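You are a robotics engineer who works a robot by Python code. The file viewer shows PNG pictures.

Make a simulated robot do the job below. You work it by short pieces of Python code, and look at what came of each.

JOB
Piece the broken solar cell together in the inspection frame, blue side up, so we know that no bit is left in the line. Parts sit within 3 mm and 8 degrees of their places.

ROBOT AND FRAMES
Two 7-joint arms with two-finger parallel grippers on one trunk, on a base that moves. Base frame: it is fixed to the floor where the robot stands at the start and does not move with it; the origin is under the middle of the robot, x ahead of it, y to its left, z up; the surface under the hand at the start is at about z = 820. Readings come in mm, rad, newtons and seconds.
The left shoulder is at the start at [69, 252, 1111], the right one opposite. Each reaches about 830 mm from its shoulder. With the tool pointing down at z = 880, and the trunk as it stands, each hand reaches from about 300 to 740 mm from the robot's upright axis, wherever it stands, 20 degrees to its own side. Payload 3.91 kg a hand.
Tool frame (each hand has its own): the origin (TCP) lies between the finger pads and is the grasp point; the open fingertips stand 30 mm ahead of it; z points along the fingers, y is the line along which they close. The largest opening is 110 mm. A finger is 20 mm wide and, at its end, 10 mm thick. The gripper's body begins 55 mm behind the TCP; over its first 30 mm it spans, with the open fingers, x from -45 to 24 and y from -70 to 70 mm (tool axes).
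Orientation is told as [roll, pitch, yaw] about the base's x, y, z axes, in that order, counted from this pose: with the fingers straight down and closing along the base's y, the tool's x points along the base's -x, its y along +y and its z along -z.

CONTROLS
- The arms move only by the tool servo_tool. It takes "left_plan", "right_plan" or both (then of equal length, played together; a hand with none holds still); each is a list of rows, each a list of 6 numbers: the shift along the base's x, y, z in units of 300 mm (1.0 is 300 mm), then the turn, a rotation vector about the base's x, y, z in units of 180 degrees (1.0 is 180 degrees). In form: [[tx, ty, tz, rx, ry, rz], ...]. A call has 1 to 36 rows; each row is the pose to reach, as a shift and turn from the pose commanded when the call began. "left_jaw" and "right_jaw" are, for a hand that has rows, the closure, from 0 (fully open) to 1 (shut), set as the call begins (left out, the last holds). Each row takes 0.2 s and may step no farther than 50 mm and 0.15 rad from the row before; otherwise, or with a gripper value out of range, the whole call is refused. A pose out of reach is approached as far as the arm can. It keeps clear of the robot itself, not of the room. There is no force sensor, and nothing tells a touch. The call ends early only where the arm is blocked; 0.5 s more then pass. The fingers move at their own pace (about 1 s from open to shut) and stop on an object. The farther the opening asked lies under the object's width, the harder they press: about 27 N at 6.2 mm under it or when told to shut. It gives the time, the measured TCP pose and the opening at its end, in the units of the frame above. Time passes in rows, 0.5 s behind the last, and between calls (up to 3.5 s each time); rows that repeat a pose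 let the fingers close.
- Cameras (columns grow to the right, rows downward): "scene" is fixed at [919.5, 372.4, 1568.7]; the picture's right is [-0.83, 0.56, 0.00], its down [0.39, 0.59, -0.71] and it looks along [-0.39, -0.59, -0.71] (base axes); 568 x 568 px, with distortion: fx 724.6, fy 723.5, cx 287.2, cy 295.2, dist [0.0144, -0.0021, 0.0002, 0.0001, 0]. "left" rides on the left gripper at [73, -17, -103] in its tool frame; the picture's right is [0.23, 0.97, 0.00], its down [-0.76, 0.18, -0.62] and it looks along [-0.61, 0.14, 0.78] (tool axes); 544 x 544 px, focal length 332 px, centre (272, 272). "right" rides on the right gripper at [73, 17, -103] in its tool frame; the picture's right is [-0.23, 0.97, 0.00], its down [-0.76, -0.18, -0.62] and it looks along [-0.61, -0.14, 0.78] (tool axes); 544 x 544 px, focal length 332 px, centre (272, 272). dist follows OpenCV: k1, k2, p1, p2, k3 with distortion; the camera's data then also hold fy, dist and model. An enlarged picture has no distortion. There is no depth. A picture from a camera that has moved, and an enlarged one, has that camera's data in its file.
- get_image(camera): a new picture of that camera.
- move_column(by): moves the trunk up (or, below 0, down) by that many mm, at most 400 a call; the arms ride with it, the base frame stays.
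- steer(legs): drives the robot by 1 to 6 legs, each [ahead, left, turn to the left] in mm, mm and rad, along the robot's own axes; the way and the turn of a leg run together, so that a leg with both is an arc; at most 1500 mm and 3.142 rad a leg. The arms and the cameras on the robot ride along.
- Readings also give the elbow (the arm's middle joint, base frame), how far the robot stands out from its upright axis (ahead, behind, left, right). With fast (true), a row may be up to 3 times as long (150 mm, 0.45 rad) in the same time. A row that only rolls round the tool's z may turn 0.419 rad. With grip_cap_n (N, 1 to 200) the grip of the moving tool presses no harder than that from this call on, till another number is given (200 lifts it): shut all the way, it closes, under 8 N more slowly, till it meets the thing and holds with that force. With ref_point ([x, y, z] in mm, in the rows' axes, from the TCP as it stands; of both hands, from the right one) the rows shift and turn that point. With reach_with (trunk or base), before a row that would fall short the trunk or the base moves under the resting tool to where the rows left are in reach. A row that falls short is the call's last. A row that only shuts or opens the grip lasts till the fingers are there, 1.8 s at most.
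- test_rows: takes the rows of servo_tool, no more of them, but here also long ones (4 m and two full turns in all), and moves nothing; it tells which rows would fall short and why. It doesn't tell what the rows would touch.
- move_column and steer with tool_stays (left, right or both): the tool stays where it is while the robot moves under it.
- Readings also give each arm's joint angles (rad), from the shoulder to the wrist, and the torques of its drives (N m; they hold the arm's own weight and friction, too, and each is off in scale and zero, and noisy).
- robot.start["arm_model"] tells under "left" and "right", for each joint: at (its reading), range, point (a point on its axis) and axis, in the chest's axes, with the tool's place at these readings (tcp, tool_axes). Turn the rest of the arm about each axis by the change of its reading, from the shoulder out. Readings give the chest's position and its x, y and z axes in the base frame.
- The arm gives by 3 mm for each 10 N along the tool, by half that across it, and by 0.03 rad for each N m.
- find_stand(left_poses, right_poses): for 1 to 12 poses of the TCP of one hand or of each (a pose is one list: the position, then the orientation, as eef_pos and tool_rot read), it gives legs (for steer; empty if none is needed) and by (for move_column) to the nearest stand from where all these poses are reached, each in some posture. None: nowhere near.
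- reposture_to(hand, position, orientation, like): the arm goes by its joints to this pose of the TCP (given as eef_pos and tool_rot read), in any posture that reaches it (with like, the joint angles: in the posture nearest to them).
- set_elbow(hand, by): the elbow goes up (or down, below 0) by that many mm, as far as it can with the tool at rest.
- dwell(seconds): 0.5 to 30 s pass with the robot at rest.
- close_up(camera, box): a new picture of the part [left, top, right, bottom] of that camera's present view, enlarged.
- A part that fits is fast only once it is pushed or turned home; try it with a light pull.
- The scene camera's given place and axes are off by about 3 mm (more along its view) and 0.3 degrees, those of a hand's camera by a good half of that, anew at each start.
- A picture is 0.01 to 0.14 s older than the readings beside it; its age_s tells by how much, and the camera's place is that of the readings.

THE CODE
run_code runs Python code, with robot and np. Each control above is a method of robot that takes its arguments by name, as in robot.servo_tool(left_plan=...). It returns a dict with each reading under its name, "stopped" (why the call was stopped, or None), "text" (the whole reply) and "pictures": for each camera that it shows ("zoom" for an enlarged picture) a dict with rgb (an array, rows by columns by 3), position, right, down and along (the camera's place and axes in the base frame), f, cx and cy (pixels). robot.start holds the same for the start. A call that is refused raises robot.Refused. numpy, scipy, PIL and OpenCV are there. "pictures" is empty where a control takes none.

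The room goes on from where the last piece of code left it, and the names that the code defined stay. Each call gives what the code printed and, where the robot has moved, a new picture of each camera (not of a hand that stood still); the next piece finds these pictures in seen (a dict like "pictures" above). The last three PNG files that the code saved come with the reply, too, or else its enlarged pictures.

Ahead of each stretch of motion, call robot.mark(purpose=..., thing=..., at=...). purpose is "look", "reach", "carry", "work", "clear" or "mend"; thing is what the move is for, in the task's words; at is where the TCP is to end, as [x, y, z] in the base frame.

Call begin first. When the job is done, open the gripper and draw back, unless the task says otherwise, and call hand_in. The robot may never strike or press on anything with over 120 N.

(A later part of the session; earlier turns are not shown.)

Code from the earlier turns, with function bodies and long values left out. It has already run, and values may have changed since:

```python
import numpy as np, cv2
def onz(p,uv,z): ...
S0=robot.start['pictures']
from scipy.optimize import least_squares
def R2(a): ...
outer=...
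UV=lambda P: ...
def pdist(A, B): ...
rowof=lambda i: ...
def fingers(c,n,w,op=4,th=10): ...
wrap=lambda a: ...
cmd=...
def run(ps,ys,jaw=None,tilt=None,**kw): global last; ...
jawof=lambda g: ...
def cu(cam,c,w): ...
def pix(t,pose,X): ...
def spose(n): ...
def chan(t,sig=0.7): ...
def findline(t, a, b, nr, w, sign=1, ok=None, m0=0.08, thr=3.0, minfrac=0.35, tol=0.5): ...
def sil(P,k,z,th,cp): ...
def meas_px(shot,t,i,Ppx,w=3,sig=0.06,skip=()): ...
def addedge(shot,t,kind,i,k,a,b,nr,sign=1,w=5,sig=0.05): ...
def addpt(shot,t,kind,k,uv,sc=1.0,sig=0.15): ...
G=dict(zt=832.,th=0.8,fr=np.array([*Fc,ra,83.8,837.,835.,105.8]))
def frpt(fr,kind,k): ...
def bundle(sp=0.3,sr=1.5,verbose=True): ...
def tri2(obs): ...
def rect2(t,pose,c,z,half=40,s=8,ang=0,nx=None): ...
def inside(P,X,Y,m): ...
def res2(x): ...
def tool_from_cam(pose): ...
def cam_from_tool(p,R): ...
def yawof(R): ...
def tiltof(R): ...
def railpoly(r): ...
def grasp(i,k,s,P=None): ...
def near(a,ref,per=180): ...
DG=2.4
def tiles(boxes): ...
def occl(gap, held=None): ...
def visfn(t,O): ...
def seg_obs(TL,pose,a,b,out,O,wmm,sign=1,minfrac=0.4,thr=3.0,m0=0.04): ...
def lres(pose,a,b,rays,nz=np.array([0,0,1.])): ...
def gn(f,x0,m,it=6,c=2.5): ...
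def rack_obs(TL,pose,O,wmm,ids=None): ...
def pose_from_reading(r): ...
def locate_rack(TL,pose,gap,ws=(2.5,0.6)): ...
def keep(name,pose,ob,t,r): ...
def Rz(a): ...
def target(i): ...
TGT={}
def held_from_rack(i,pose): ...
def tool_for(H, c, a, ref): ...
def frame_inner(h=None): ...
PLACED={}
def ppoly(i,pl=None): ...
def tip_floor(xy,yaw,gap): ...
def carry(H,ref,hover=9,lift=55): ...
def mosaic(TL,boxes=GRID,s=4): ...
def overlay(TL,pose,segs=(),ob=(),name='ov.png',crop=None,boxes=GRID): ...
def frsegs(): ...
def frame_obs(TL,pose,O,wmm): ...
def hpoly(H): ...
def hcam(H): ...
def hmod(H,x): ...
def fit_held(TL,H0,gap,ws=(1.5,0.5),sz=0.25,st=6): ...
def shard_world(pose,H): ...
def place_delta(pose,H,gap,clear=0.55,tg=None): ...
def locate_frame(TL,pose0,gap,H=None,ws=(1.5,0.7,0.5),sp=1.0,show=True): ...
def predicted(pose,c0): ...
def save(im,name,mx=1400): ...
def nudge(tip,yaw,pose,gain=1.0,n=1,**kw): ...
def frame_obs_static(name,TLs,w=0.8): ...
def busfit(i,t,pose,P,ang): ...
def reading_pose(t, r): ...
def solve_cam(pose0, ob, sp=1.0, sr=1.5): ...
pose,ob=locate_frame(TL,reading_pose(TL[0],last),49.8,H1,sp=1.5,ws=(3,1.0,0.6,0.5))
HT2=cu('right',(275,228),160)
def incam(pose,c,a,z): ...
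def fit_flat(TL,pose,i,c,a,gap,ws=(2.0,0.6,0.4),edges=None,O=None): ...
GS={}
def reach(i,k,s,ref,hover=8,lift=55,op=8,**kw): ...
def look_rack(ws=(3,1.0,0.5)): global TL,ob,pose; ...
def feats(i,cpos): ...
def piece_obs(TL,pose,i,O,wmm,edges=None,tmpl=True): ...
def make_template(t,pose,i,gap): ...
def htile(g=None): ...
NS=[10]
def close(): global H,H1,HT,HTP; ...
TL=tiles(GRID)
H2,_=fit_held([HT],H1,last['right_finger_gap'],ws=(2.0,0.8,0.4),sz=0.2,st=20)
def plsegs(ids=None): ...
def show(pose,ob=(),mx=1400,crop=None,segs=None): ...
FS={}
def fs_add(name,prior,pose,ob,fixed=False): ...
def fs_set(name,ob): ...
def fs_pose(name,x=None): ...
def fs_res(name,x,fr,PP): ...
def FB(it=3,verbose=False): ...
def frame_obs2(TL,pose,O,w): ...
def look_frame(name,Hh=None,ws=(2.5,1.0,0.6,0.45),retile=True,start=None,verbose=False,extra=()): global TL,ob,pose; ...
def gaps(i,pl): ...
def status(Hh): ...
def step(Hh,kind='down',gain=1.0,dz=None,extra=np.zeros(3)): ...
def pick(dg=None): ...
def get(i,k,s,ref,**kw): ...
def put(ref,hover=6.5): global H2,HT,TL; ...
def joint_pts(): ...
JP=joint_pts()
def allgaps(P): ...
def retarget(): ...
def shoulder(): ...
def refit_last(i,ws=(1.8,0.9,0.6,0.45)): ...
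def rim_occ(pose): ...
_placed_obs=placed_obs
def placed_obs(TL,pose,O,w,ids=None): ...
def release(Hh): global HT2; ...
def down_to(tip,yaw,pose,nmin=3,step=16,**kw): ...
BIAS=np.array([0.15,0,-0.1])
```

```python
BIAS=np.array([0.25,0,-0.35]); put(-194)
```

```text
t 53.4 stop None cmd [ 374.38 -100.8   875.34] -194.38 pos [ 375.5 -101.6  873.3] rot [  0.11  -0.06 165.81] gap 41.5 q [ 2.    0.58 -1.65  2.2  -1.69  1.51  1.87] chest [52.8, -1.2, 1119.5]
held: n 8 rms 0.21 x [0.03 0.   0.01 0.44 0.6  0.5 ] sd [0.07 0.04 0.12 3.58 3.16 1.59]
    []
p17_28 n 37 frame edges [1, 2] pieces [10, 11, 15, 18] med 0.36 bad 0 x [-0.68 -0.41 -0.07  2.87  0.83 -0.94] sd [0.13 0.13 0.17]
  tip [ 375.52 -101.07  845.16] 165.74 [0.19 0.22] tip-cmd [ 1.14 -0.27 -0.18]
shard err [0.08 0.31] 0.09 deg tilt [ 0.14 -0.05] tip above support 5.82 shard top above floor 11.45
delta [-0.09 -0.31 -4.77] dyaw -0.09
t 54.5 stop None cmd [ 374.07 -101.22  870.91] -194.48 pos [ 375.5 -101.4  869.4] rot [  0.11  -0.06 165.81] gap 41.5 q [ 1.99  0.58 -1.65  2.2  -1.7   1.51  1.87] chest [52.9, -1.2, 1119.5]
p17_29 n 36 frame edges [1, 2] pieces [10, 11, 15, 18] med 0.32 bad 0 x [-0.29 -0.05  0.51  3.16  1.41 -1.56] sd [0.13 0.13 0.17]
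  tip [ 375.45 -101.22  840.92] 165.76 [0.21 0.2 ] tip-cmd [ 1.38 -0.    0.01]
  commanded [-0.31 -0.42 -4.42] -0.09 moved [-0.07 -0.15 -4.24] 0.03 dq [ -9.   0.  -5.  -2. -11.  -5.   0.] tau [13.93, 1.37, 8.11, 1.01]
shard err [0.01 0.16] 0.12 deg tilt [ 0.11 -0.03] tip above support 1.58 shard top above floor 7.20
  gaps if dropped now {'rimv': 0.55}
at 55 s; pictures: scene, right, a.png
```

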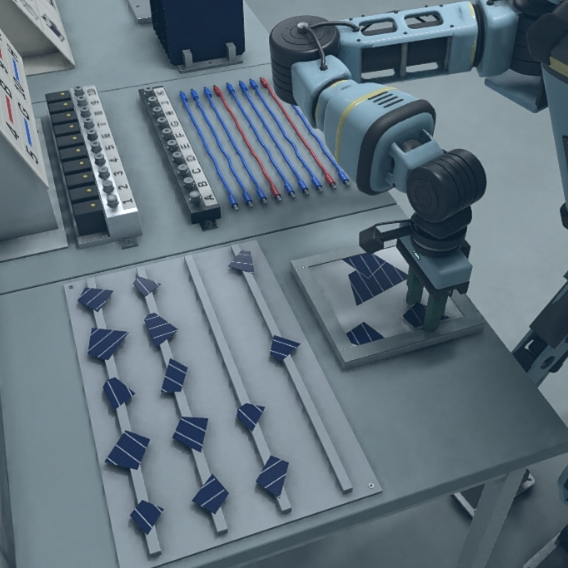

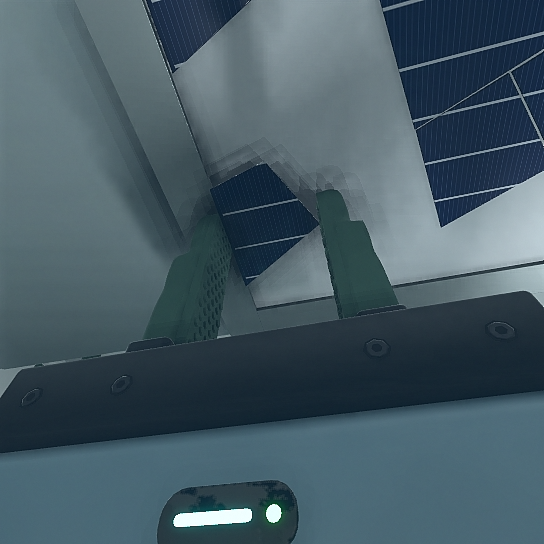

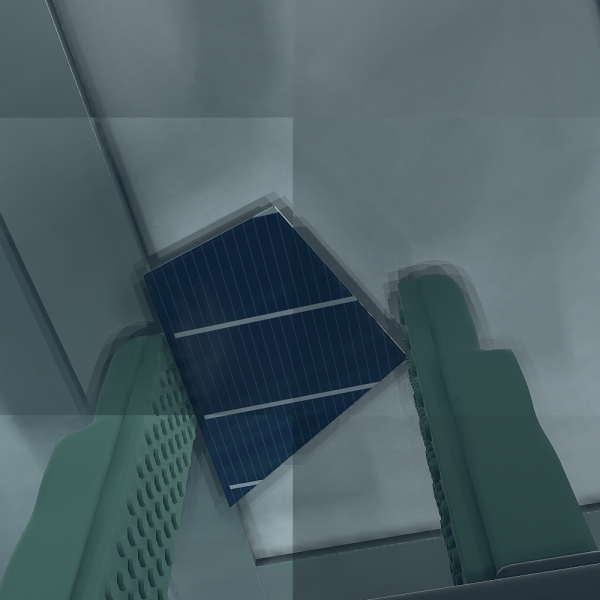

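```python
release(H2)
```

```text
t 55.3 stop None cmd [ 374.07 -101.22  870.91] -194.48 pos [ 375.5 -101.4  869.3] rot [ -0.06  -0.17 165.24] gap 48.9 q [ 1.99  0.58 -1.65  2.2  -1.7   1.51  1.88] chest [52.9, -1.2, 1119.5]
q17_30 n 37 frame edges [1, 2] pieces [10, 11, 15, 18] med 0.29 bad 0 x [-0.53 -0.17  0.52  1.89  0.54 -0.18] sd [0.13 0.13 0.16]
  tip [ 375.43 -101.24  840.9 ] 165.26 [0.21 0.2 ] tip-cmd [ 1.37 -0.02 -0.02]
  hand moved [-0.02 -0.02 -0.03]
flat 17 n 8 rms 0.79 moved [ 0.06 -0.1 ] -0.49 deg sd [0.02 0.04 0.05] | off target [-0.06  0.12] -0.50 deg
    []
q17_30 n 60 frame edges [1, 2] pieces [10, 11, 15, 17, 18] med 0.36 bad 0 x [-0.54 -0.1   0.44  0.48  0.9   0.37] sd [0.13 0.13 0.16]
  tip [ 375.43 -101.17  840.81] 165.29 [0.13 0.22] tip-cmd [ 1.36  0.05 -0.1 ]
  drop [ 0.12 -0.02] -0.50 off nominal [-0.05  0.15] -0.51 gaps {'rimv': 0.3}
held: n 8 rms 0.24 x [ 0.32  0.09 -0.63  4.68  7.84  0.46] sd [0.18 0.06 0.36 4.97 6.7  2.24]
    []
retarget: min gap 0.30 max 1.58, largest shift 0.38
at 55 s; pictures: scene, right, a.png
```

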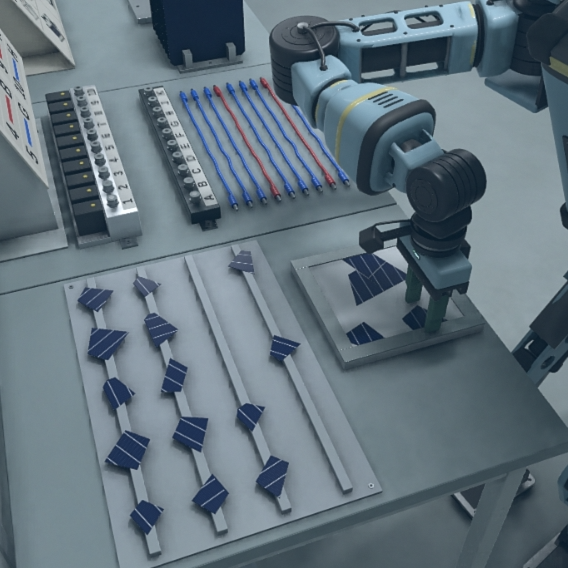

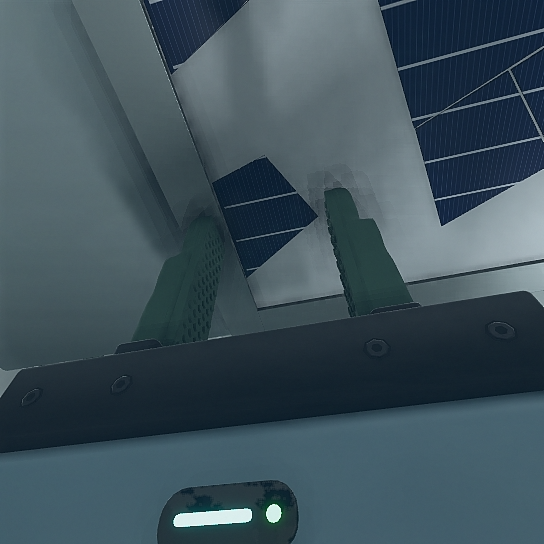

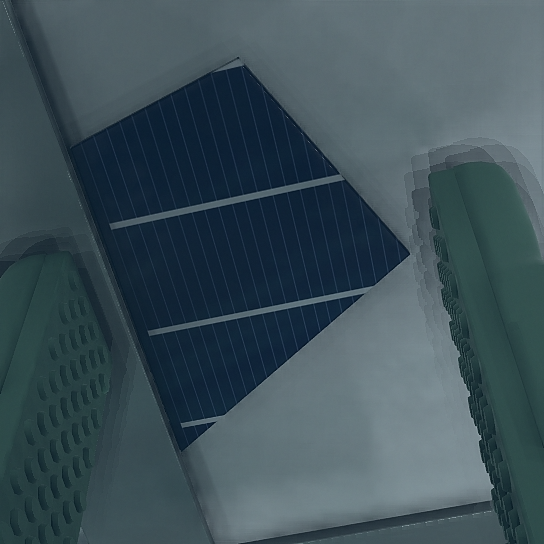

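```python
_allgaps=allgaps
NJ=len(JP)
def retarget():
    free=[i for i in range(19) if i not in PLACED]; P0=np.array([[*(PLACED[i] if i in PLACED else target(i))[0],(PLACED[i] if i in PLACED else target(i))[1]] for i in range(19)])
    if not free: return
    def mk(x): P=P0.copy(); P[free]+=x.reshape(-1,3)*[1,1,1/25]; return P
    g0=np.r_[np.full(NJ,1.0),np.full(2*len(outer),1.3)]
    so=least_squares(lambda x:np.r_[np.exp(-(allgaps(mk(x))-g0)/0.6),x*np.tile([0.5,0.5,1.5],len(free))],np.zeros(3*len(free)))
    P=mk(so.x)
    for i in free: TGT[i]=(P[i,:2],P[i,2])
    g=allgaps(P); print('retarget: min gap %.2f (rim %.2f) max %.2f, largest shift %.2f'%(g[:NJ].min(),g[NJ:].min(),g.max(),np.abs(so.x).max()))
retarget()
ss=np.arange(-4,2.1,0.5); rl=[grasp(16,2,s)['rail'] for s in ss]; print(np.c_[ss,rl].T)
get(16,2,ss[int(np.argmax(rl))],-250)
def scene_check(ids=None,name=None,box=None):
    ids=list(PLACED) if ids is None else ids; po=spose('s0'); ts=[]
    for j in ids:
        t=cu('scene',pix(S0['scene'],po,np.r_[PLACED[j][0],G['fr'][5]])[0],64); ts.append(t); c,a=PLACED[j]
        fit_flat([t],po,j,c,a,0,O=rim_occ(po),ws=(0.7,0.5))
    return ts
ts=scene_check([17,18]); save(np.hstack([t['rgb'] for t in ts]),'b.png')
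```

```text
retarget: min gap 0.49 (rim 0.30) max 1.38, largest shift 0.55
[[-4.   -3.5  -3.   -2.5  -2.   -1.5  -1.   -0.5   0.    0.5   1.    1.5   2.  ]
 [ 2.47  2.75  3.03  3.31  3.6   3.88  4.16  4.02  3.65  3.28  2.91  2.54  2.17]]
{'c': array([ 567.51, -161.86]), 'n': array([0.94, 0.34]), 'w': np.float64(38.37), 'q': np.float64(-9.7), 'rail': np.float64(4.16), 'i': np.int64(16), 'k': np.int64(2), 's': np.float64(-1.0), 'psi': np.float64(-250.09)} neighbour 63.1
t 57.8 stop None cmd [ 566.21 -161.46  872.66] -250.09 pos [ 566.6 -161.7  871.3] rot [ -0.11  -0.17 110.18] gap 45.5 q [ 2.    0.54 -1.6   1.51 -1.63  1.49  2.19] chest [50.7, 0.5, 1119.8]
rack fit n 11 pieces [12, 16] rms 0.73 x [-0.65 -0.43  0.24  0.16 -0.16  0.08] sd [0.03 0.09 0.15 1.3  1.02 0.53] []
tip [ 567.39 -162.39  842.71] 110.23 [ 0.21 -0.02] tip-cmd [ 1.17 -0.93  0.05] | to grasp [-0.42 -0.28 10.05] dyaw -0.32
delta [  0.13   0.53 -10.05] dyaw -0.32
t 58.9 stop None cmd [ 566.09 -160.98  862.97] -250.40 pos [ 566.9 -161.5  862.5] rot [  0.    -0.29 109.72] gap 45.5 q [ 1.99  0.54 -1.61  1.5  -1.64  1.48  2.19] chest [50.7, 0.4, 1119.8]
rack fit n 12 pieces [12, 16] rms 0.73 x [-0.22  0.11  1.05  0.01 -0.67  0.96] sd [0.03 0.09 0.14 1.28 0.97 0.53] []
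tip [ 567.4  -161.38  834.17] 109.74 [ 0.24 -0.01] tip-cmd [ 1.31 -0.41  1.2 ] | to grasp [0.49 0.06 1.5 ] dyaw 0.17
rail clearance 4.0
NOT closed
flat 17 n 7 rms 0.83 moved [-0.05 -0.2 ] 0.07 deg sd [0.03 0.05 0.06] | off target [-0.09 -0.05] -0.44 deg
    [('e', 1, [-0.16, -0.12])]
flat 18 n 7 rms 1.00 moved [ 0.08 -0.14] -0.04 deg sd [0.03 0.05 0.07] | off target [-0.39 -0.05] 0.06 deg
    [('e', 3, [-0.25, -0.24])]
at 59 s; pictures: scene, right, a.png, b.png
```

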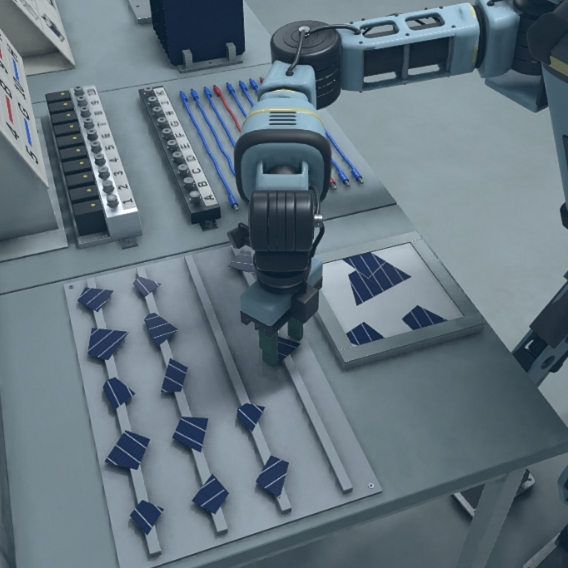

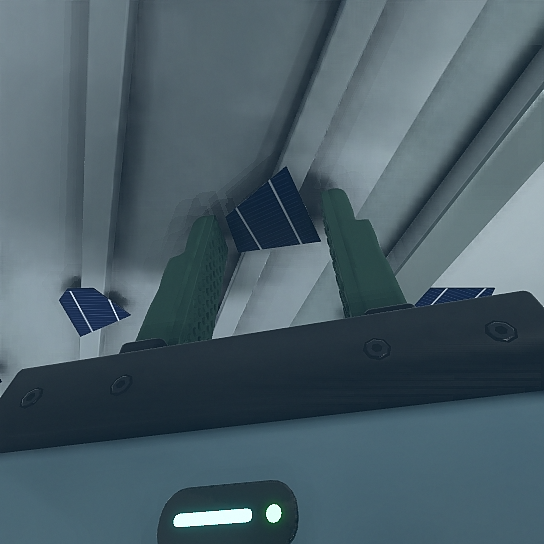

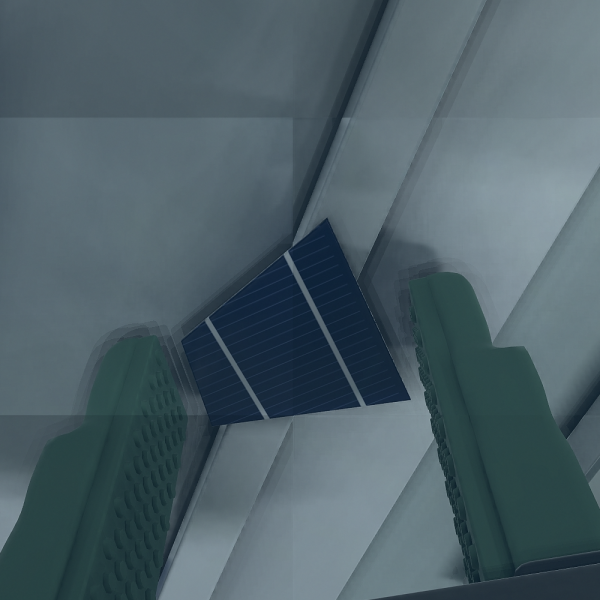

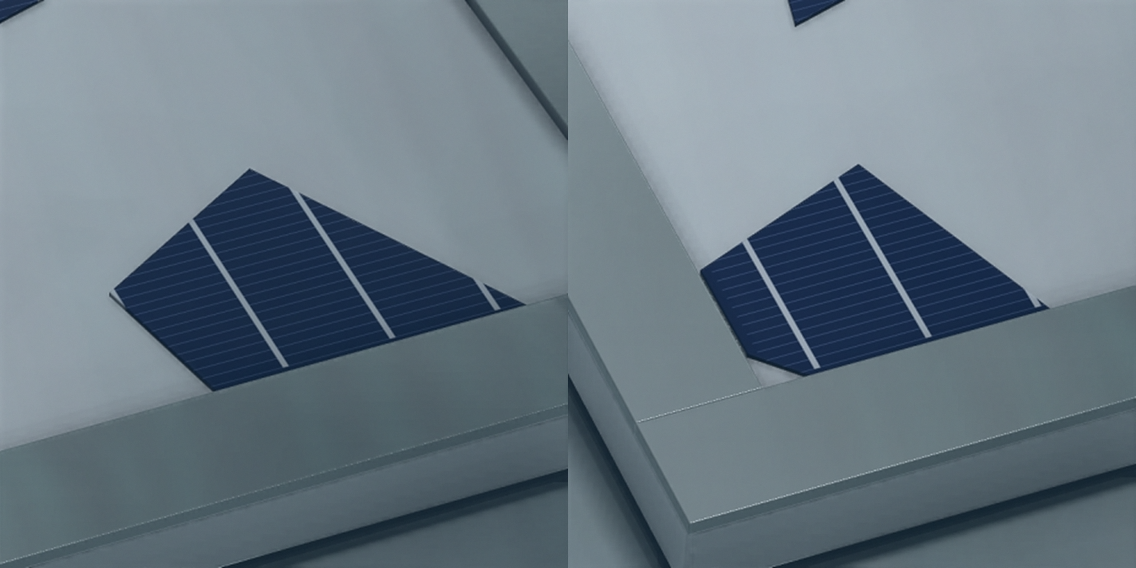

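```python
def finish_pick(gain=0.85):
    nudge(np.r_[GS['c'],G['zt']-0.3-DG],GS['psi'],pose,gain=gain,n=2)
    look_rack(ws=(2,0.8,0.5)); p,R=tool_from_cam(pose); e=R.T@(np.r_[GS['c'],G['zt']-0.3-DG]-p)
    n=-R[:2,1]/np.linalg.norm(R[:2,1]); cl=min(pdist(f,railpoly(rowof(GS['i']))) for f in fingers(p[:2],n,GS['w'],op=4,th=10)); print('rail clearance %.1f'%cl)
    if -1.1<e[2]<0.55 and abs(e[0])<1.0 and abs(e[1])<1.3 and cl>0.5: close()
    else: print('NOT closed'); save(mosaic(TL)['rgb'][300:1300,600:1600],'a.png',600)
BIAS=np.array([0.15,0,-0.05])
finish_pick()
```

```text
delta [ 0.1  -0.41 -1.28] dyaw 0.14
t 59.4 stop None cmd [ 566.19 -161.38  861.69] -250.26 pos [ 567.4 -161.5  861.4] rot [  0.    -0.29 109.72] gap 45.5 q [ 1.98  0.54 -1.61  1.5  -1.64  1.48  2.19] chest [50.8, 0.4, 1119.8]
rack fit n 12 pieces [12, 16] rms 0.77 x [-0.69 -0.85  0.14 -0.03 -0.9   0.82] sd [0.03 0.09 0.14 1.28 0.95 0.53] []
tip [ 567.52 -161.48  832.85] 109.75 [0.27 0.02] tip-cmd [ 1.34 -0.09  1.16] | to grasp [0.36 0.14 0.19] dyaw 0.17
rail clearance 4.1
template [('e', 0, [-0.0, 0.05]), ('e', 1, [0.04, -0.03]), ('e', 2, [0.1, 0.07]), ('e', 3, [-0.15, 0.08]), ('b', 1, [0.06, 0.04]), ('b', 0, [0.05, 0.07]), ('b', 3, [0.01, -0.02]), ('b', 2, [0.08, 0.13])]
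t 60.9 stop None cmd [ 566.19 -161.38  861.69] -250.26 pos [ 567.4 -161.4  861.5] rot [  0.    -0.29 109.72] gap 38.0 q [ 1.98  0.54 -1.61  1.5  -1.64  1.48  2.19] chest [50.7, 0.4, 1119.8]
held: n 7 rms 0.11 x [-0.02 -0.12  0.02 -0.51  0.77 13.59] sd [0.08 0.03 0.13 4.87 4.27 2.24]
    []
width 38.4 held t [ 1.33  0.56 -2.5 ]
at 61 s; pictures: scene, right, a.png
```

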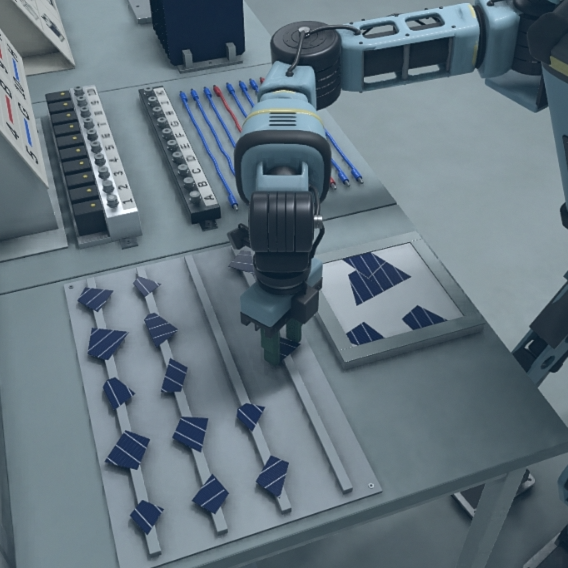

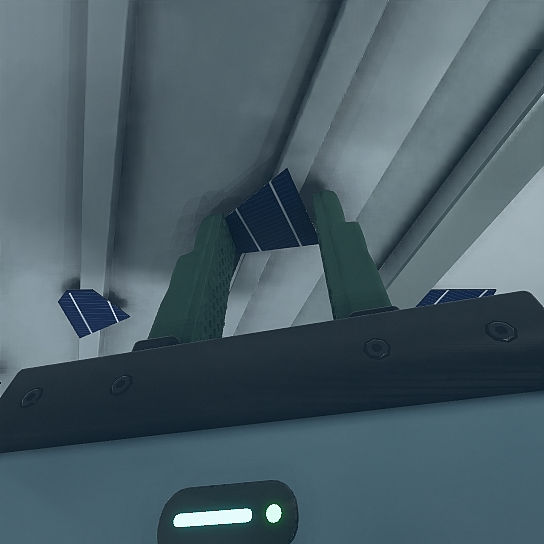

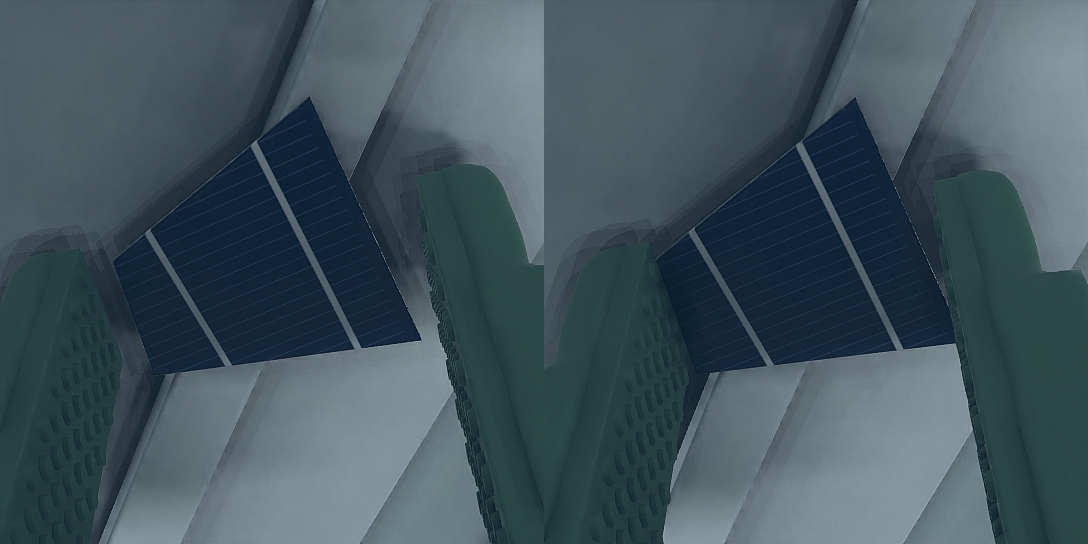

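```python
put(-116)
```

```text
t 65.7 stop None cmd [ 452.04 -182.62  875.42] -115.99 pos [ 452.1 -182.7  875.1] rot [  -0.06   -0.06 -116.02] gap 38.0 q [ 2.    0.77 -1.64  2.01 -1.66  1.49  0.13] chest [52.4, -0.1, 1122.4]
held: n 7 rms 0.23 x [-0.01 -0.01  0.01 -1.23  1.2   0.13] sd [0.08 0.03 0.13 4.85 4.22 2.24]
    []
p16_33 n 52 frame edges [1, 2, 3] pieces [10, 11, 15, 17, 18] med 0.39 bad 0 x [ 0.28  0.07 -0.36  1.64  2.12 -1.78] sd [0.12 0.13 0.17]
  tip [ 453.56 -182.61  845.71] -116.12 [0.05 0.24] tip-cmd [1.52 0.   0.3 ]
shard err [0.41 0.59] -0.14 deg tilt [-0.32 -0.  ] tip above support 6.25 shard top above floor 11.15
delta [-0.41 -0.59 -5.2 ] dyaw 0.14
t 67.0 stop None cmd [ 451.48 -183.23  870.26] -115.85 pos [ 452.  -183.   869.9] rot [  -0.06   -0.06 -116.02] gap 38.0 q [ 2.    0.78 -1.64  2.01 -1.68  1.48  0.13] chest [52.4, -0.0, 1122.4]
p16_34 n 50 frame edges [1, 2, 3] pieces [10, 11, 15, 17, 18] med 0.44 bad 0 x [-0.01  0.2  -0.57  1.67  2.69 -0.8 ] sd [0.12 0.12 0.16]
  tip [ 452.49 -182.79  840.27] -116.15 [0.07 0.25] tip-cmd [1.01 0.45 0.01]
  commanded [-0.56 -0.62 -5.15] 0.14 moved [-1.06 -0.17 -5.44] -0.03 dq [-10.   2.  -5.   2. -13.  -7.   2.] tau [14.66, 0.62, 8.55, 0.61]
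shard err [-0.65  0.41] -0.16 deg tilt [-0.34 -0.01] tip above support 0.78 shard top above floor 5.67
  gaps if dropped now {10: 0.28, 'rimu': 1.77}
at 67 s; pictures: scene, right, a.png
```

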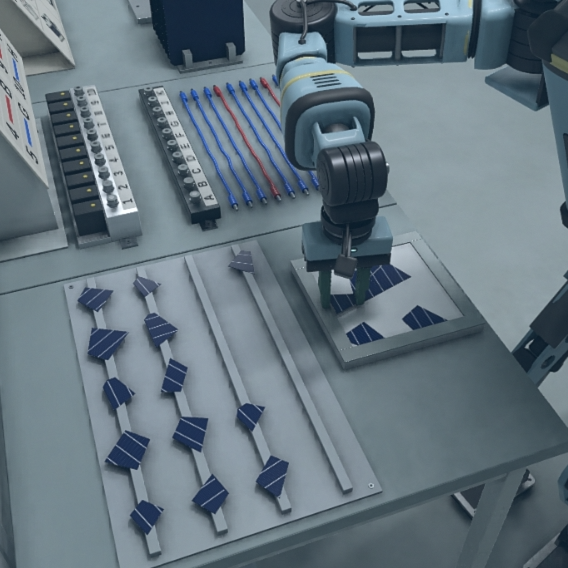

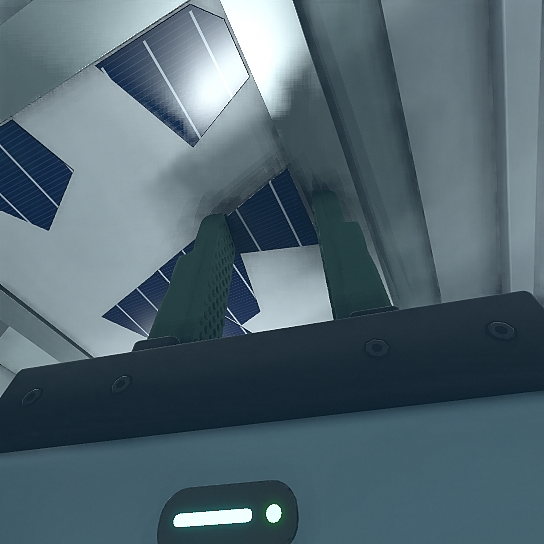

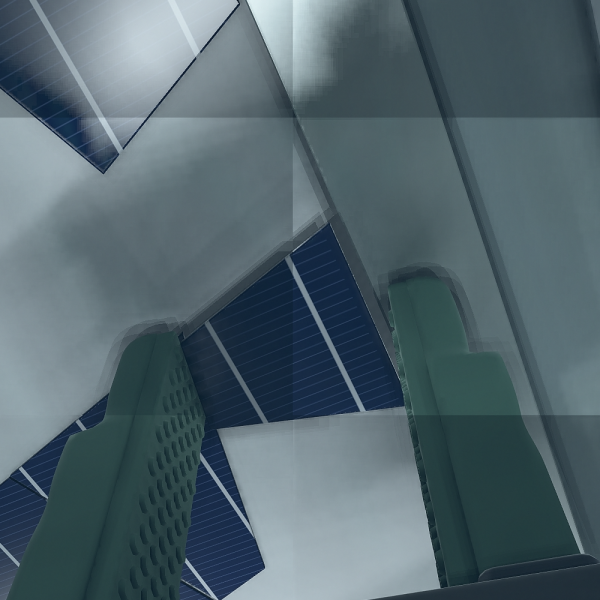

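```python
step(H2,'nudge',gain=0.8)
```

```text
shard err [-0.65  0.41] -0.16 deg tilt [-0.34 -0.01] tip above support 0.78 shard top above floor 5.67
delta [ 0.52 -0.33  0.22] dyaw 0.13
t 67.5 stop None cmd [ 452.   -183.57  870.48] -115.72 pos [ 453.3 -184.   869.8] rot [  -0.11   -0.06 -115.57] gap 38.0 q [ 2.    0.78 -1.64  2.01 -1.67  1.48  0.12] chest [52.4, -0.1, 1122.4]
p16_35 n 50 frame edges [1, 2, 3] pieces [10, 11, 15, 17, 18] med 0.46 bad 0 x [ 0.13  0.69 -0.96  1.25  1.93 -0.3 ] sd [0.11 0.12 0.16]
  tip [ 453.32 -183.26  840.25] -115.60 [0.07 0.27] tip-cmd [ 1.32  0.31 -0.23]
  commanded [ 0.52 -0.33  0.22] 0.13 moved [ 0.83 -0.47 -0.02] 0.55 dq [  0.   0.   0.  -3.   2.   0. -12.] tau [15.03, 1.42, 8.73, 0.19]
shard err [ 0.17 -0.04] 0.38 deg tilt [-0.33 -0.03] tip above support 0.71 shard top above floor 5.60
  gaps if dropped now {10: 1.25, 'rimu': 0.91}
at 68 s; pictures: scene, a.png
```

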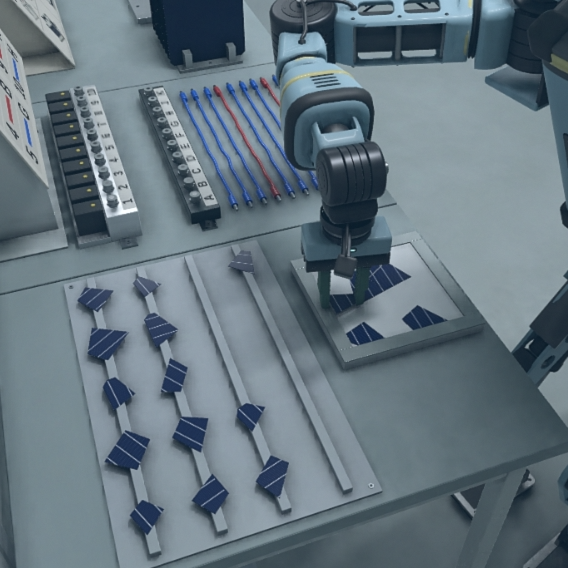

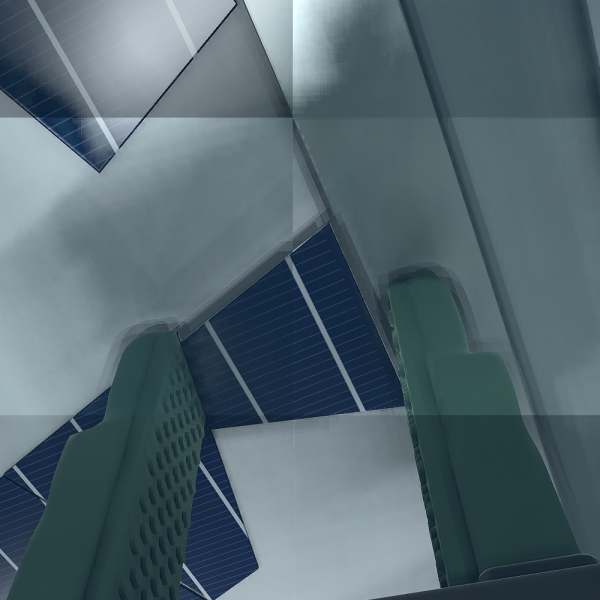

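```python
release(H2)
```

```text
t 68.1 stop None cmd [ 452.   -183.57  870.48] -115.72 pos [ 453.3 -184.1  869.8] rot [  -0.11   -0.06 -115.57] gap 45.2 q [ 2.    0.78 -1.64  2.01 -1.67  1.48  0.12] chest [52.4, -0.1, 1122.4]
q16_36 n 49 frame edges [1, 2, 3] pieces [10, 11, 15, 17, 18] med 0.37 bad 0 x [ 0.15  0.72 -0.9   1.2   1.91 -0.6 ] sd [0.11 0.12 0.16]
  tip [ 453.39 -183.31  840.3 ] -115.63 [0.07 0.26] tip-cmd [ 1.39  0.26 -0.18]
  hand moved [ 0.06 -0.06  0.05]
flat 16 n 8 rms 0.81 moved [0.28 0.27] 0.05 deg sd [0.02 0.04 0.06] | off target [0.07 0.46] 0.38 deg
    []
q16_36 n 70 frame edges [1, 2, 3] pieces [10, 11, 15, 16, 17, 18] med 0.43 bad 0 x [ 0.17  0.71 -0.82  1.07  1.41 -0.52] sd [0.11 0.12 0.16]
  tip [ 453.42 -183.32  840.38] -115.63 [0.06 0.24] tip-cmd [ 1.41  0.25 -0.1 ]
  drop [0.27 0.23] 0.02 off nominal [0.08 0.42] 0.35 gaps {10: 1.4, 'rimu': 0.7}
held: n 8 rms 0.28 x [-0.19 -0.06  0.39 -4.17 -4.83 -0.69] sd [0.14 0.04 0.29 6.9  6.51 2.15]
    []
retarget: min gap 0.50 (rim 0.29) max 1.48, largest shift 0.67
at 68 s; pictures: scene, right, a.png
```

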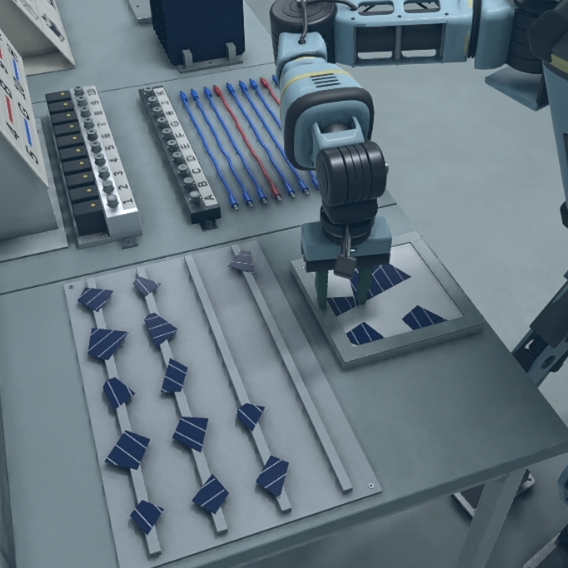

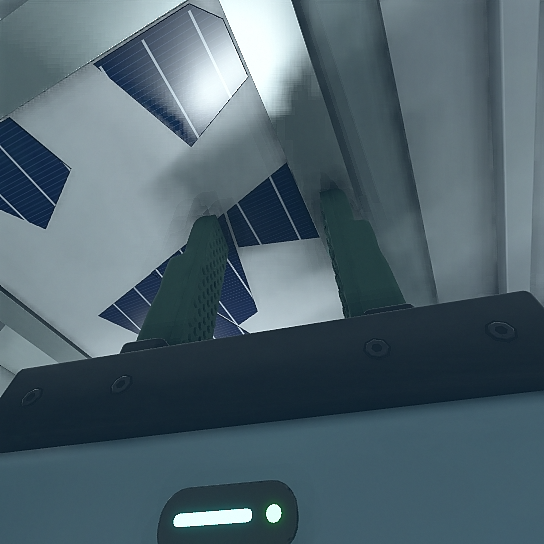

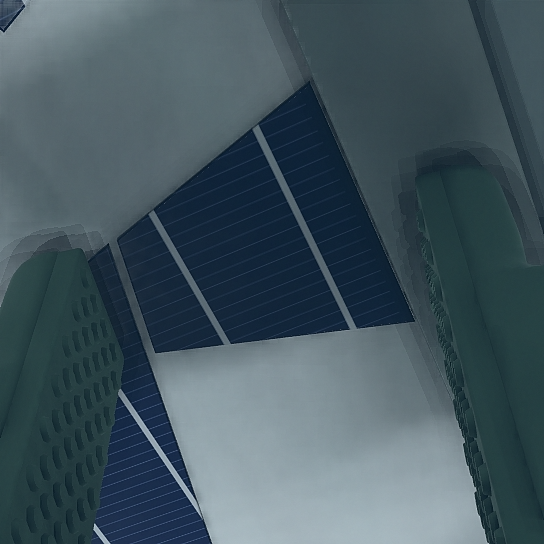

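```python
get(14,1,1.5,-115)
```

```text
{'c': array([ 527.13, -338.71]), 'n': array([-0.91,  0.42]), 'w': np.float64(37.52), 'q': np.float64(3.91), 'rail': np.float64(6.39), 'i': np.int64(14), 'k': np.int64(1), 's': np.float64(1.5), 'psi': np.float64(-115.0)} neighbour 83.9
t 70.2 stop None cmd [ 525.83 -338.31  872.66] -115.00 pos [ 527.2 -338.   872.2] rot [  -0.06    0.17 -114.99] gap 45.2 q [ 1.99  0.99 -1.6   1.7  -1.63  1.48 -0.43] chest [52.5, -0.1, 1122.0]
rack fit n 7 pieces [14] rms 0.23 x [-0.07 -0.18  0.82 -0.23  0.09 -1.12] sd [0.07 0.09 0.18 1.45 1.45 1.48] []
tip [ 527.8  -338.36  844.24] -115.08 [0.09 0.  ] tip-cmd [ 1.97 -0.06  1.58] | to grasp [-0.61 -0.45 11.58] dyaw 0.08
delta [ -0.67  -0.34 -11.58] dyaw 0.08
t 71.3 stop None cmd [ 525.02 -338.62  861.13] -114.93 pos [ 525.8 -338.7  860.6] rot [  -0.06    0.06 -114.99] gap 45.2 q [ 1.97  0.99 -1.61  1.69 -1.64  1.45 -0.43] chest [52.5, -0.1, 1122.0]
rack fit n 7 pieces [14] rms 0.32 x [ 0.6   0.08 -0.1  -0.14 -0.14 -1.88] sd [0.07 0.08 0.16 1.44 1.43 1.48] []
tip [ 526.54 -338.81  831.97] -115.10 [-0.    0.08] tip-cmd [ 1.51 -0.19  0.83] | to grasp [ 0.35  0.5  -0.7 ] dyaw 0.10
rail clearance 6.9
template [('e', 0, [0.01, -0.02]), ('e', 1, [0.01, -0.01]), ('e', 2, [-0.04, -0.01]), ('e', 3, [-0.01, 0.01]), ('b', 3, [0.01, 0.05]), ('b', 2, [0.1, 0.07]), ('b', 5, [-0.02, 0.0]), ('b', 4, [0.12, 0.1])]
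t 72.3 stop None cmd [ 525.02 -338.62  861.13] -114.93 pos [ 525.8 -338.5  860.7] rot [  -0.06    0.17 -114.99] gap 36.9 q [ 1.97  0.99 -1.61  1.7  -1.64  1.45 -0.43] chest [52.5, -0.1, 1122.0]
held: n 8 rms 0.06 x [-0.2  -0.46  0.01  0.81  0.2  -5.67] sd [0.08 0.05 0.13 5.08 3.12 2.37]
    []
width 37.5 held t [-1.36 -5.15 -3.37]
at 72 s; pictures: scene, right, a.png
```

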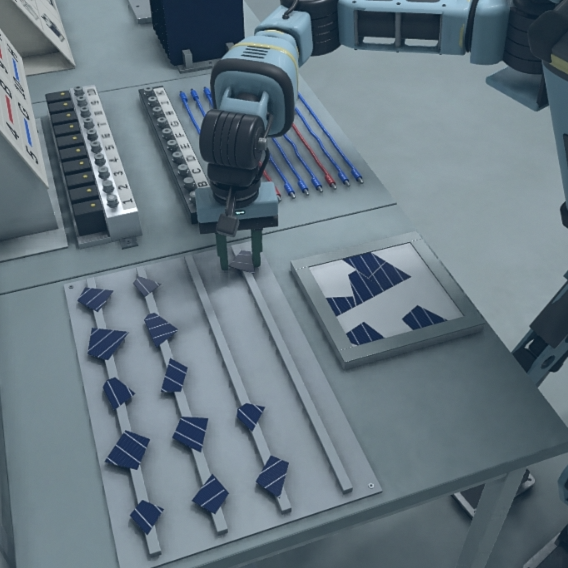

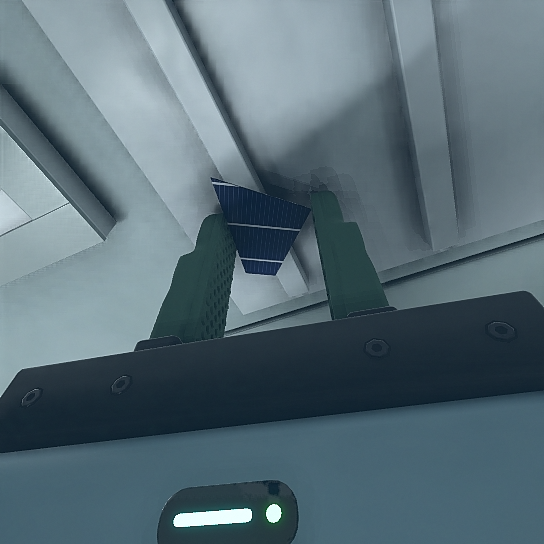

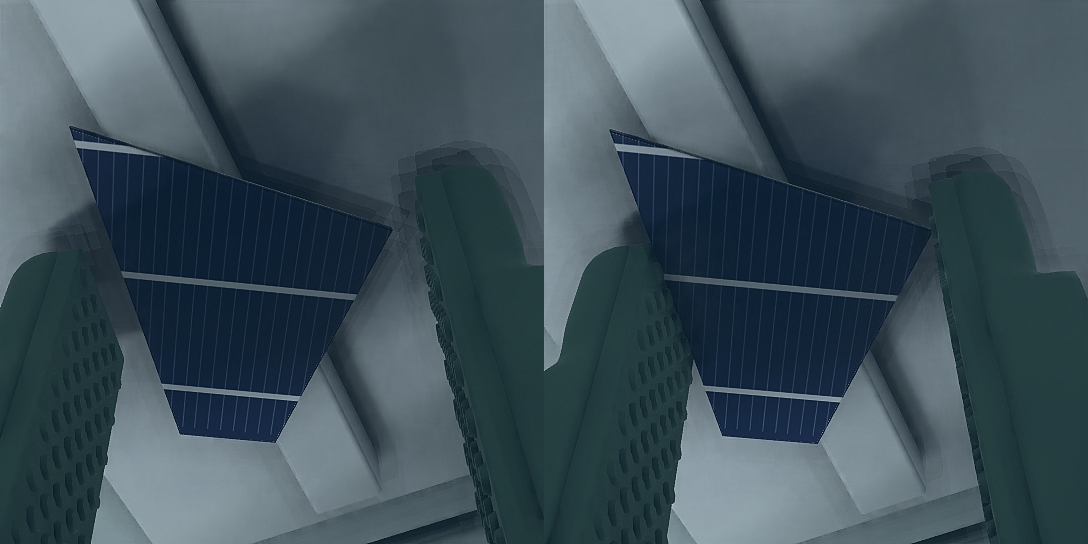

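```python
NEUT={'R':[np.array([1.4,-0.2,0.45])]*3,'F':[np.array([1.4,-0.3,0.1])]*3}
def down_to(tip,yaw,pose,nmin=3,step=16,**kw):
    p,R=tool_from_cam(pose); d=np.array(tip)-p; dy=wrap(yaw-yawof(R)); key='F' if np.linalg.norm(p[:2]-G['fr'][:2])<125 else 'R'
    off=p+[0,0,30]-cmd['p']; NEUT[key].append(off); b=0.55*(np.mean(NEUT[key],0)-off); dy-=0.6*(YN-wrap(yawof(R)-cmd['yaw']))
    print('delta',d,'dyaw %.2f'%dy,'expected drift',b); d=d-b
    fz=np.array([0.35,0.72,0.92,0.98,1]); fx=np.array([0.7,1,1,1,1])
    return run([cmd['p']+d*[a,a,b] for a,b in zip(fx,fz)],list(cmd['yaw']+dy*fx),**kw)
YN=-0.03
OFFP=np.array([1.3,-0.3,0.2]); put(5)
```

```text
t 76.9 stop None cmd [ 434.8  -203.72  873.99] 5.38 pos [ 435.5 -203.1  873.1] rot [0.17 0.   5.39] gap 36.9 q [ 2.04  0.86 -1.67  2.1  -1.66  1.47 -1.99] chest [51.7, 0.2, 1117.3]
held: n 7 rms 0.35 x [ 0.    0.04 -0.01  0.94  2.37  0.81] sd [0.08 0.07 0.14 5.44 3.43 2.92]
    []
p14_39 n 90 frame edges [0, 2, 3] pieces [10, 11, 15, 16, 17, 18] med 0.39 bad 0 x [-0.29  0.08  0.2  -1.26 -0.54 -0.18] sd [0.11 0.12 0.15]
  tip [ 436.33 -203.59  844.9 ] 5.40 [ 0.1  -0.06] tip-cmd [1.53 0.12 0.91]
shard err [0.22 0.46] -0.03 deg tilt [-0.02 -0.13] tip above support 7.18 shard top above floor 11.10
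delta [-0.22 -0.46 -6.13] dyaw 0.06 expected drift [-0.05 -0.18 -0.34]
t 77.9 stop None cmd [ 434.63 -204.    868.19] 5.44 pos [ 435.2 -204.7  868.5] rot [0.17 0.   5.39] gap 36.9 q [ 2.03  0.86 -1.67  2.1  -1.67  1.46 -1.99] chest [51.7, 0.2, 1117.2]
p14_40 n 93 frame edges [0, 2, 3] pieces [10, 11, 15, 16, 17, 18] med 0.38 bad 0 x [-0.22  0.87  0.13 -1.68  0.05 -0.44] sd [0.11 0.12 0.15]
  tip [ 436.13 -203.85  839.17] 5.35 [ 0.1  -0.02] tip-cmd [1.5  0.15 0.98]
  commanded [-0.17 -0.28 -5.79] 0.06 moved [-0.2  -0.26 -5.73] -0.05 dq [-12.  -1.  -4.  -4. -12.  -7.   0.] tau [14.52, 1.47, 8.73, 0.61]
shard err [0.02 0.2 ] -0.08 deg tilt [-0.01 -0.17] tip above support 1.42 shard top above floor 5.35
  gaps if dropped now {10: 0.49, 16: 0.67, 'rimu': 1.22}
at 78 s; pictures: scene, right, a.png
```

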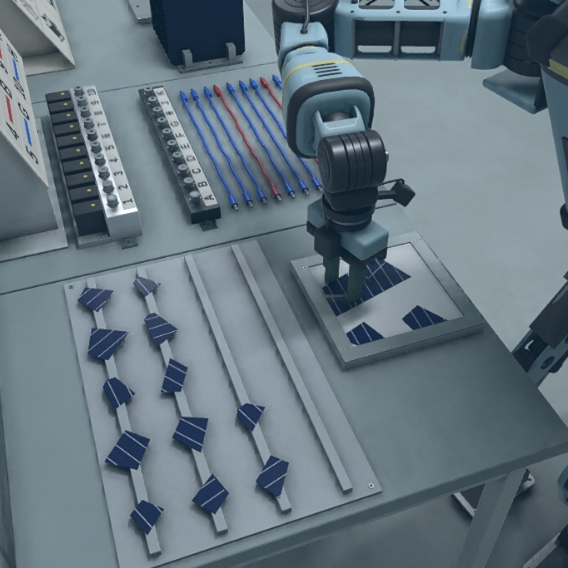

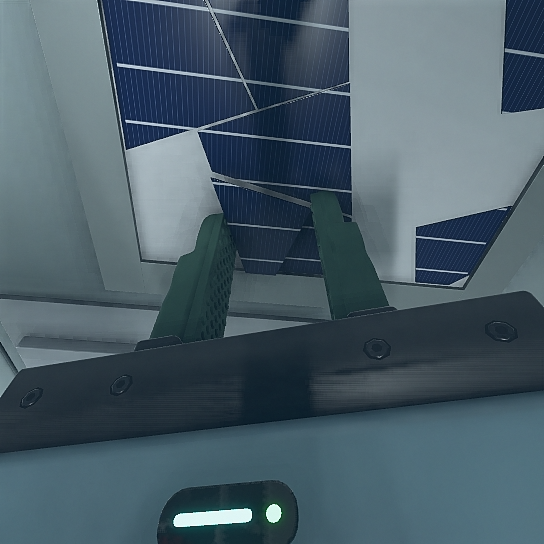

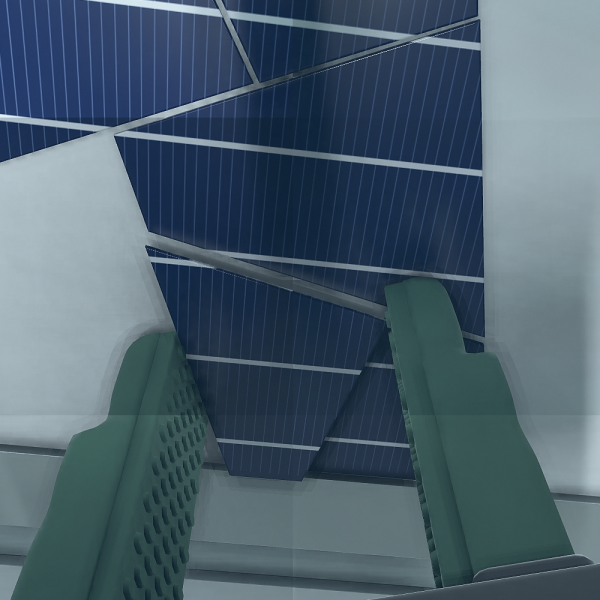

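```python
release(H2)
```

```text
t 78.5 stop None cmd [ 434.63 -204.    868.19] 5.44 pos [ 435.2 -204.7  868.5] rot [0.17 0.   5.39] gap 43.9 q [ 2.03  0.86 -1.67  2.1  -1.67  1.46 -1.99] chest [51.7, 0.2, 1117.2]
q14_41 n 90 frame edges [0, 2, 3] pieces [10, 11, 15, 16, 17, 18] med 0.35 bad 0 x [-0.15  0.87  0.12 -1.64  0.06 -0.49] sd [0.11 0.12 0.15]
  tip [ 436.14 -203.85  839.21] 5.35 [ 0.1  -0.02] tip-cmd [1.52 0.15 1.02]
  hand moved [0.02 0.   0.04]
flat 14 n 8 rms 0.81 moved [-0.15  0.03] 0.10 deg sd [0.02 0.04 0.06] | off target [-0.43  0.86] 0.48 deg
    []
q14_41 n 132 frame edges [0, 2, 3] pieces [10, 11, 14, 15, 16, 17, 18] med 0.35 bad 0 x [-0.18  0.85  0.11 -2.01 -0.63 -0.49] sd [0.11 0.12 0.15]
  tip [ 436.11 -203.87  839.21] 5.35 [ 0.08 -0.06] tip-cmd [1.49 0.13 1.01]
  drop [-0.16 -0.01] 0.10 off nominal [-0.42  0.85] 0.48 gaps {10: 0.39, 16: 0.81, 'rimu': 1.35}
held: n 8 rms 0.34 x [-0.17 -0.02  0.25  3.11  3.78  1.71] sd [0.17 0.07 0.3  7.42 5.   3.16]
    []
retarget: min gap 0.40 (rim 0.30) max 1.57, largest shift 0.80
at 79 s; pictures: scene, right, a.png
```

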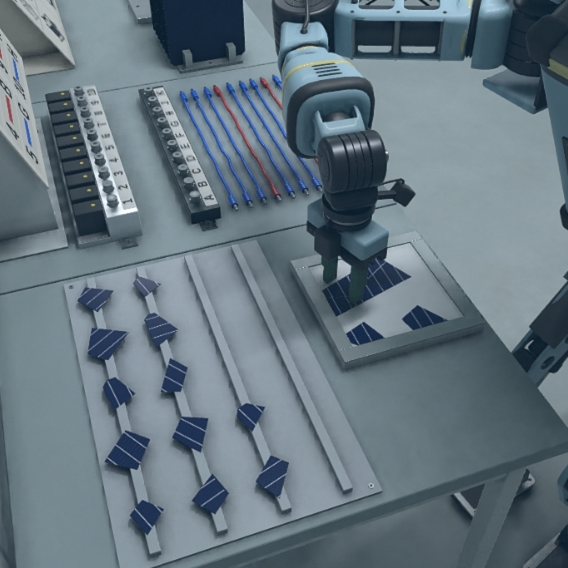

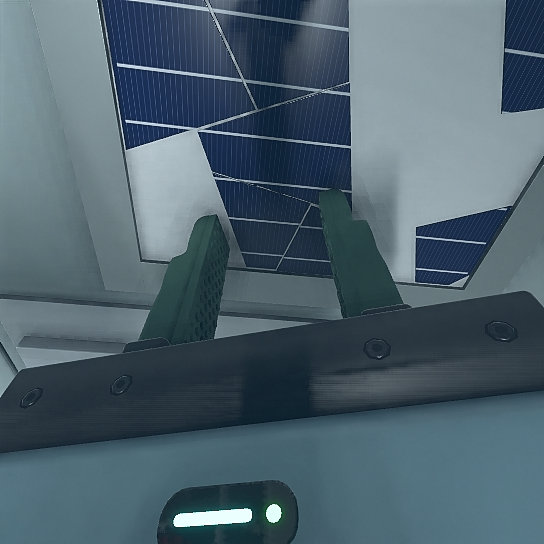

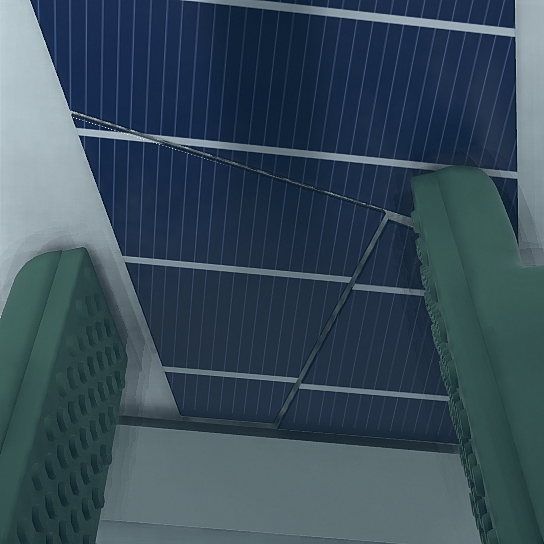

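```python
Lp=robot.get_image(camera='left')['pictures']['left']
print('table leg foot',UV(onz(Lp,[(152,122)],0)))
print('bin pedal/base (now)',UV(onz(Lp,[(297,303),(310,283),(330,282),(365,282),(392,310)],10)))
print('bin (start)',UV(onz(S0['left'],[(383,196),(398,180),(420,175),(445,180)],10)))
print('left wall floor line (now)',UV(onz(Lp,[(543,187),(458,262)],0)),'(start)',UV(onz(S0['left'],[(543,133),(478,195)],0)))
print('back wall floor line',UV(onz(S0['left'],[(287,226),(378,268)],0)))
print(last['stands out'],last['left_elbow'],last['robot x, y, heading'])
save(np.hstack([Lp['rgb'],S0['left']['rgb']]),'a.png')
```

```text
table leg foot [[353.1  202.79]]
bin pedal/base (now) [[ 677.42  761.17]
 [ 585.92  754.02]
 [ 554.41  806.08]
 [ 505.28  900.87]
 [ 561.65 1053.41]]
bin (start) [[655.16 758.81]
 [576.67 766.92]
 [523.02 827.27]
 [494.08 925.7 ]]
left wall floor line (now) [[  54.15 1111.88]
 [ 322.73 1103.69]] (start) [[ 208.76 1108.47]
 [ 480.92 1094.9 ]]
back wall floor line [[953.06 493.22]
 [954.36 977.14]]
[482.0, 300.0, 646.0, 551.0] [131.5, 577.0, 1051.7] [-2.4, -0.3, 0.004]
at 79 s; pictures: a.png
```

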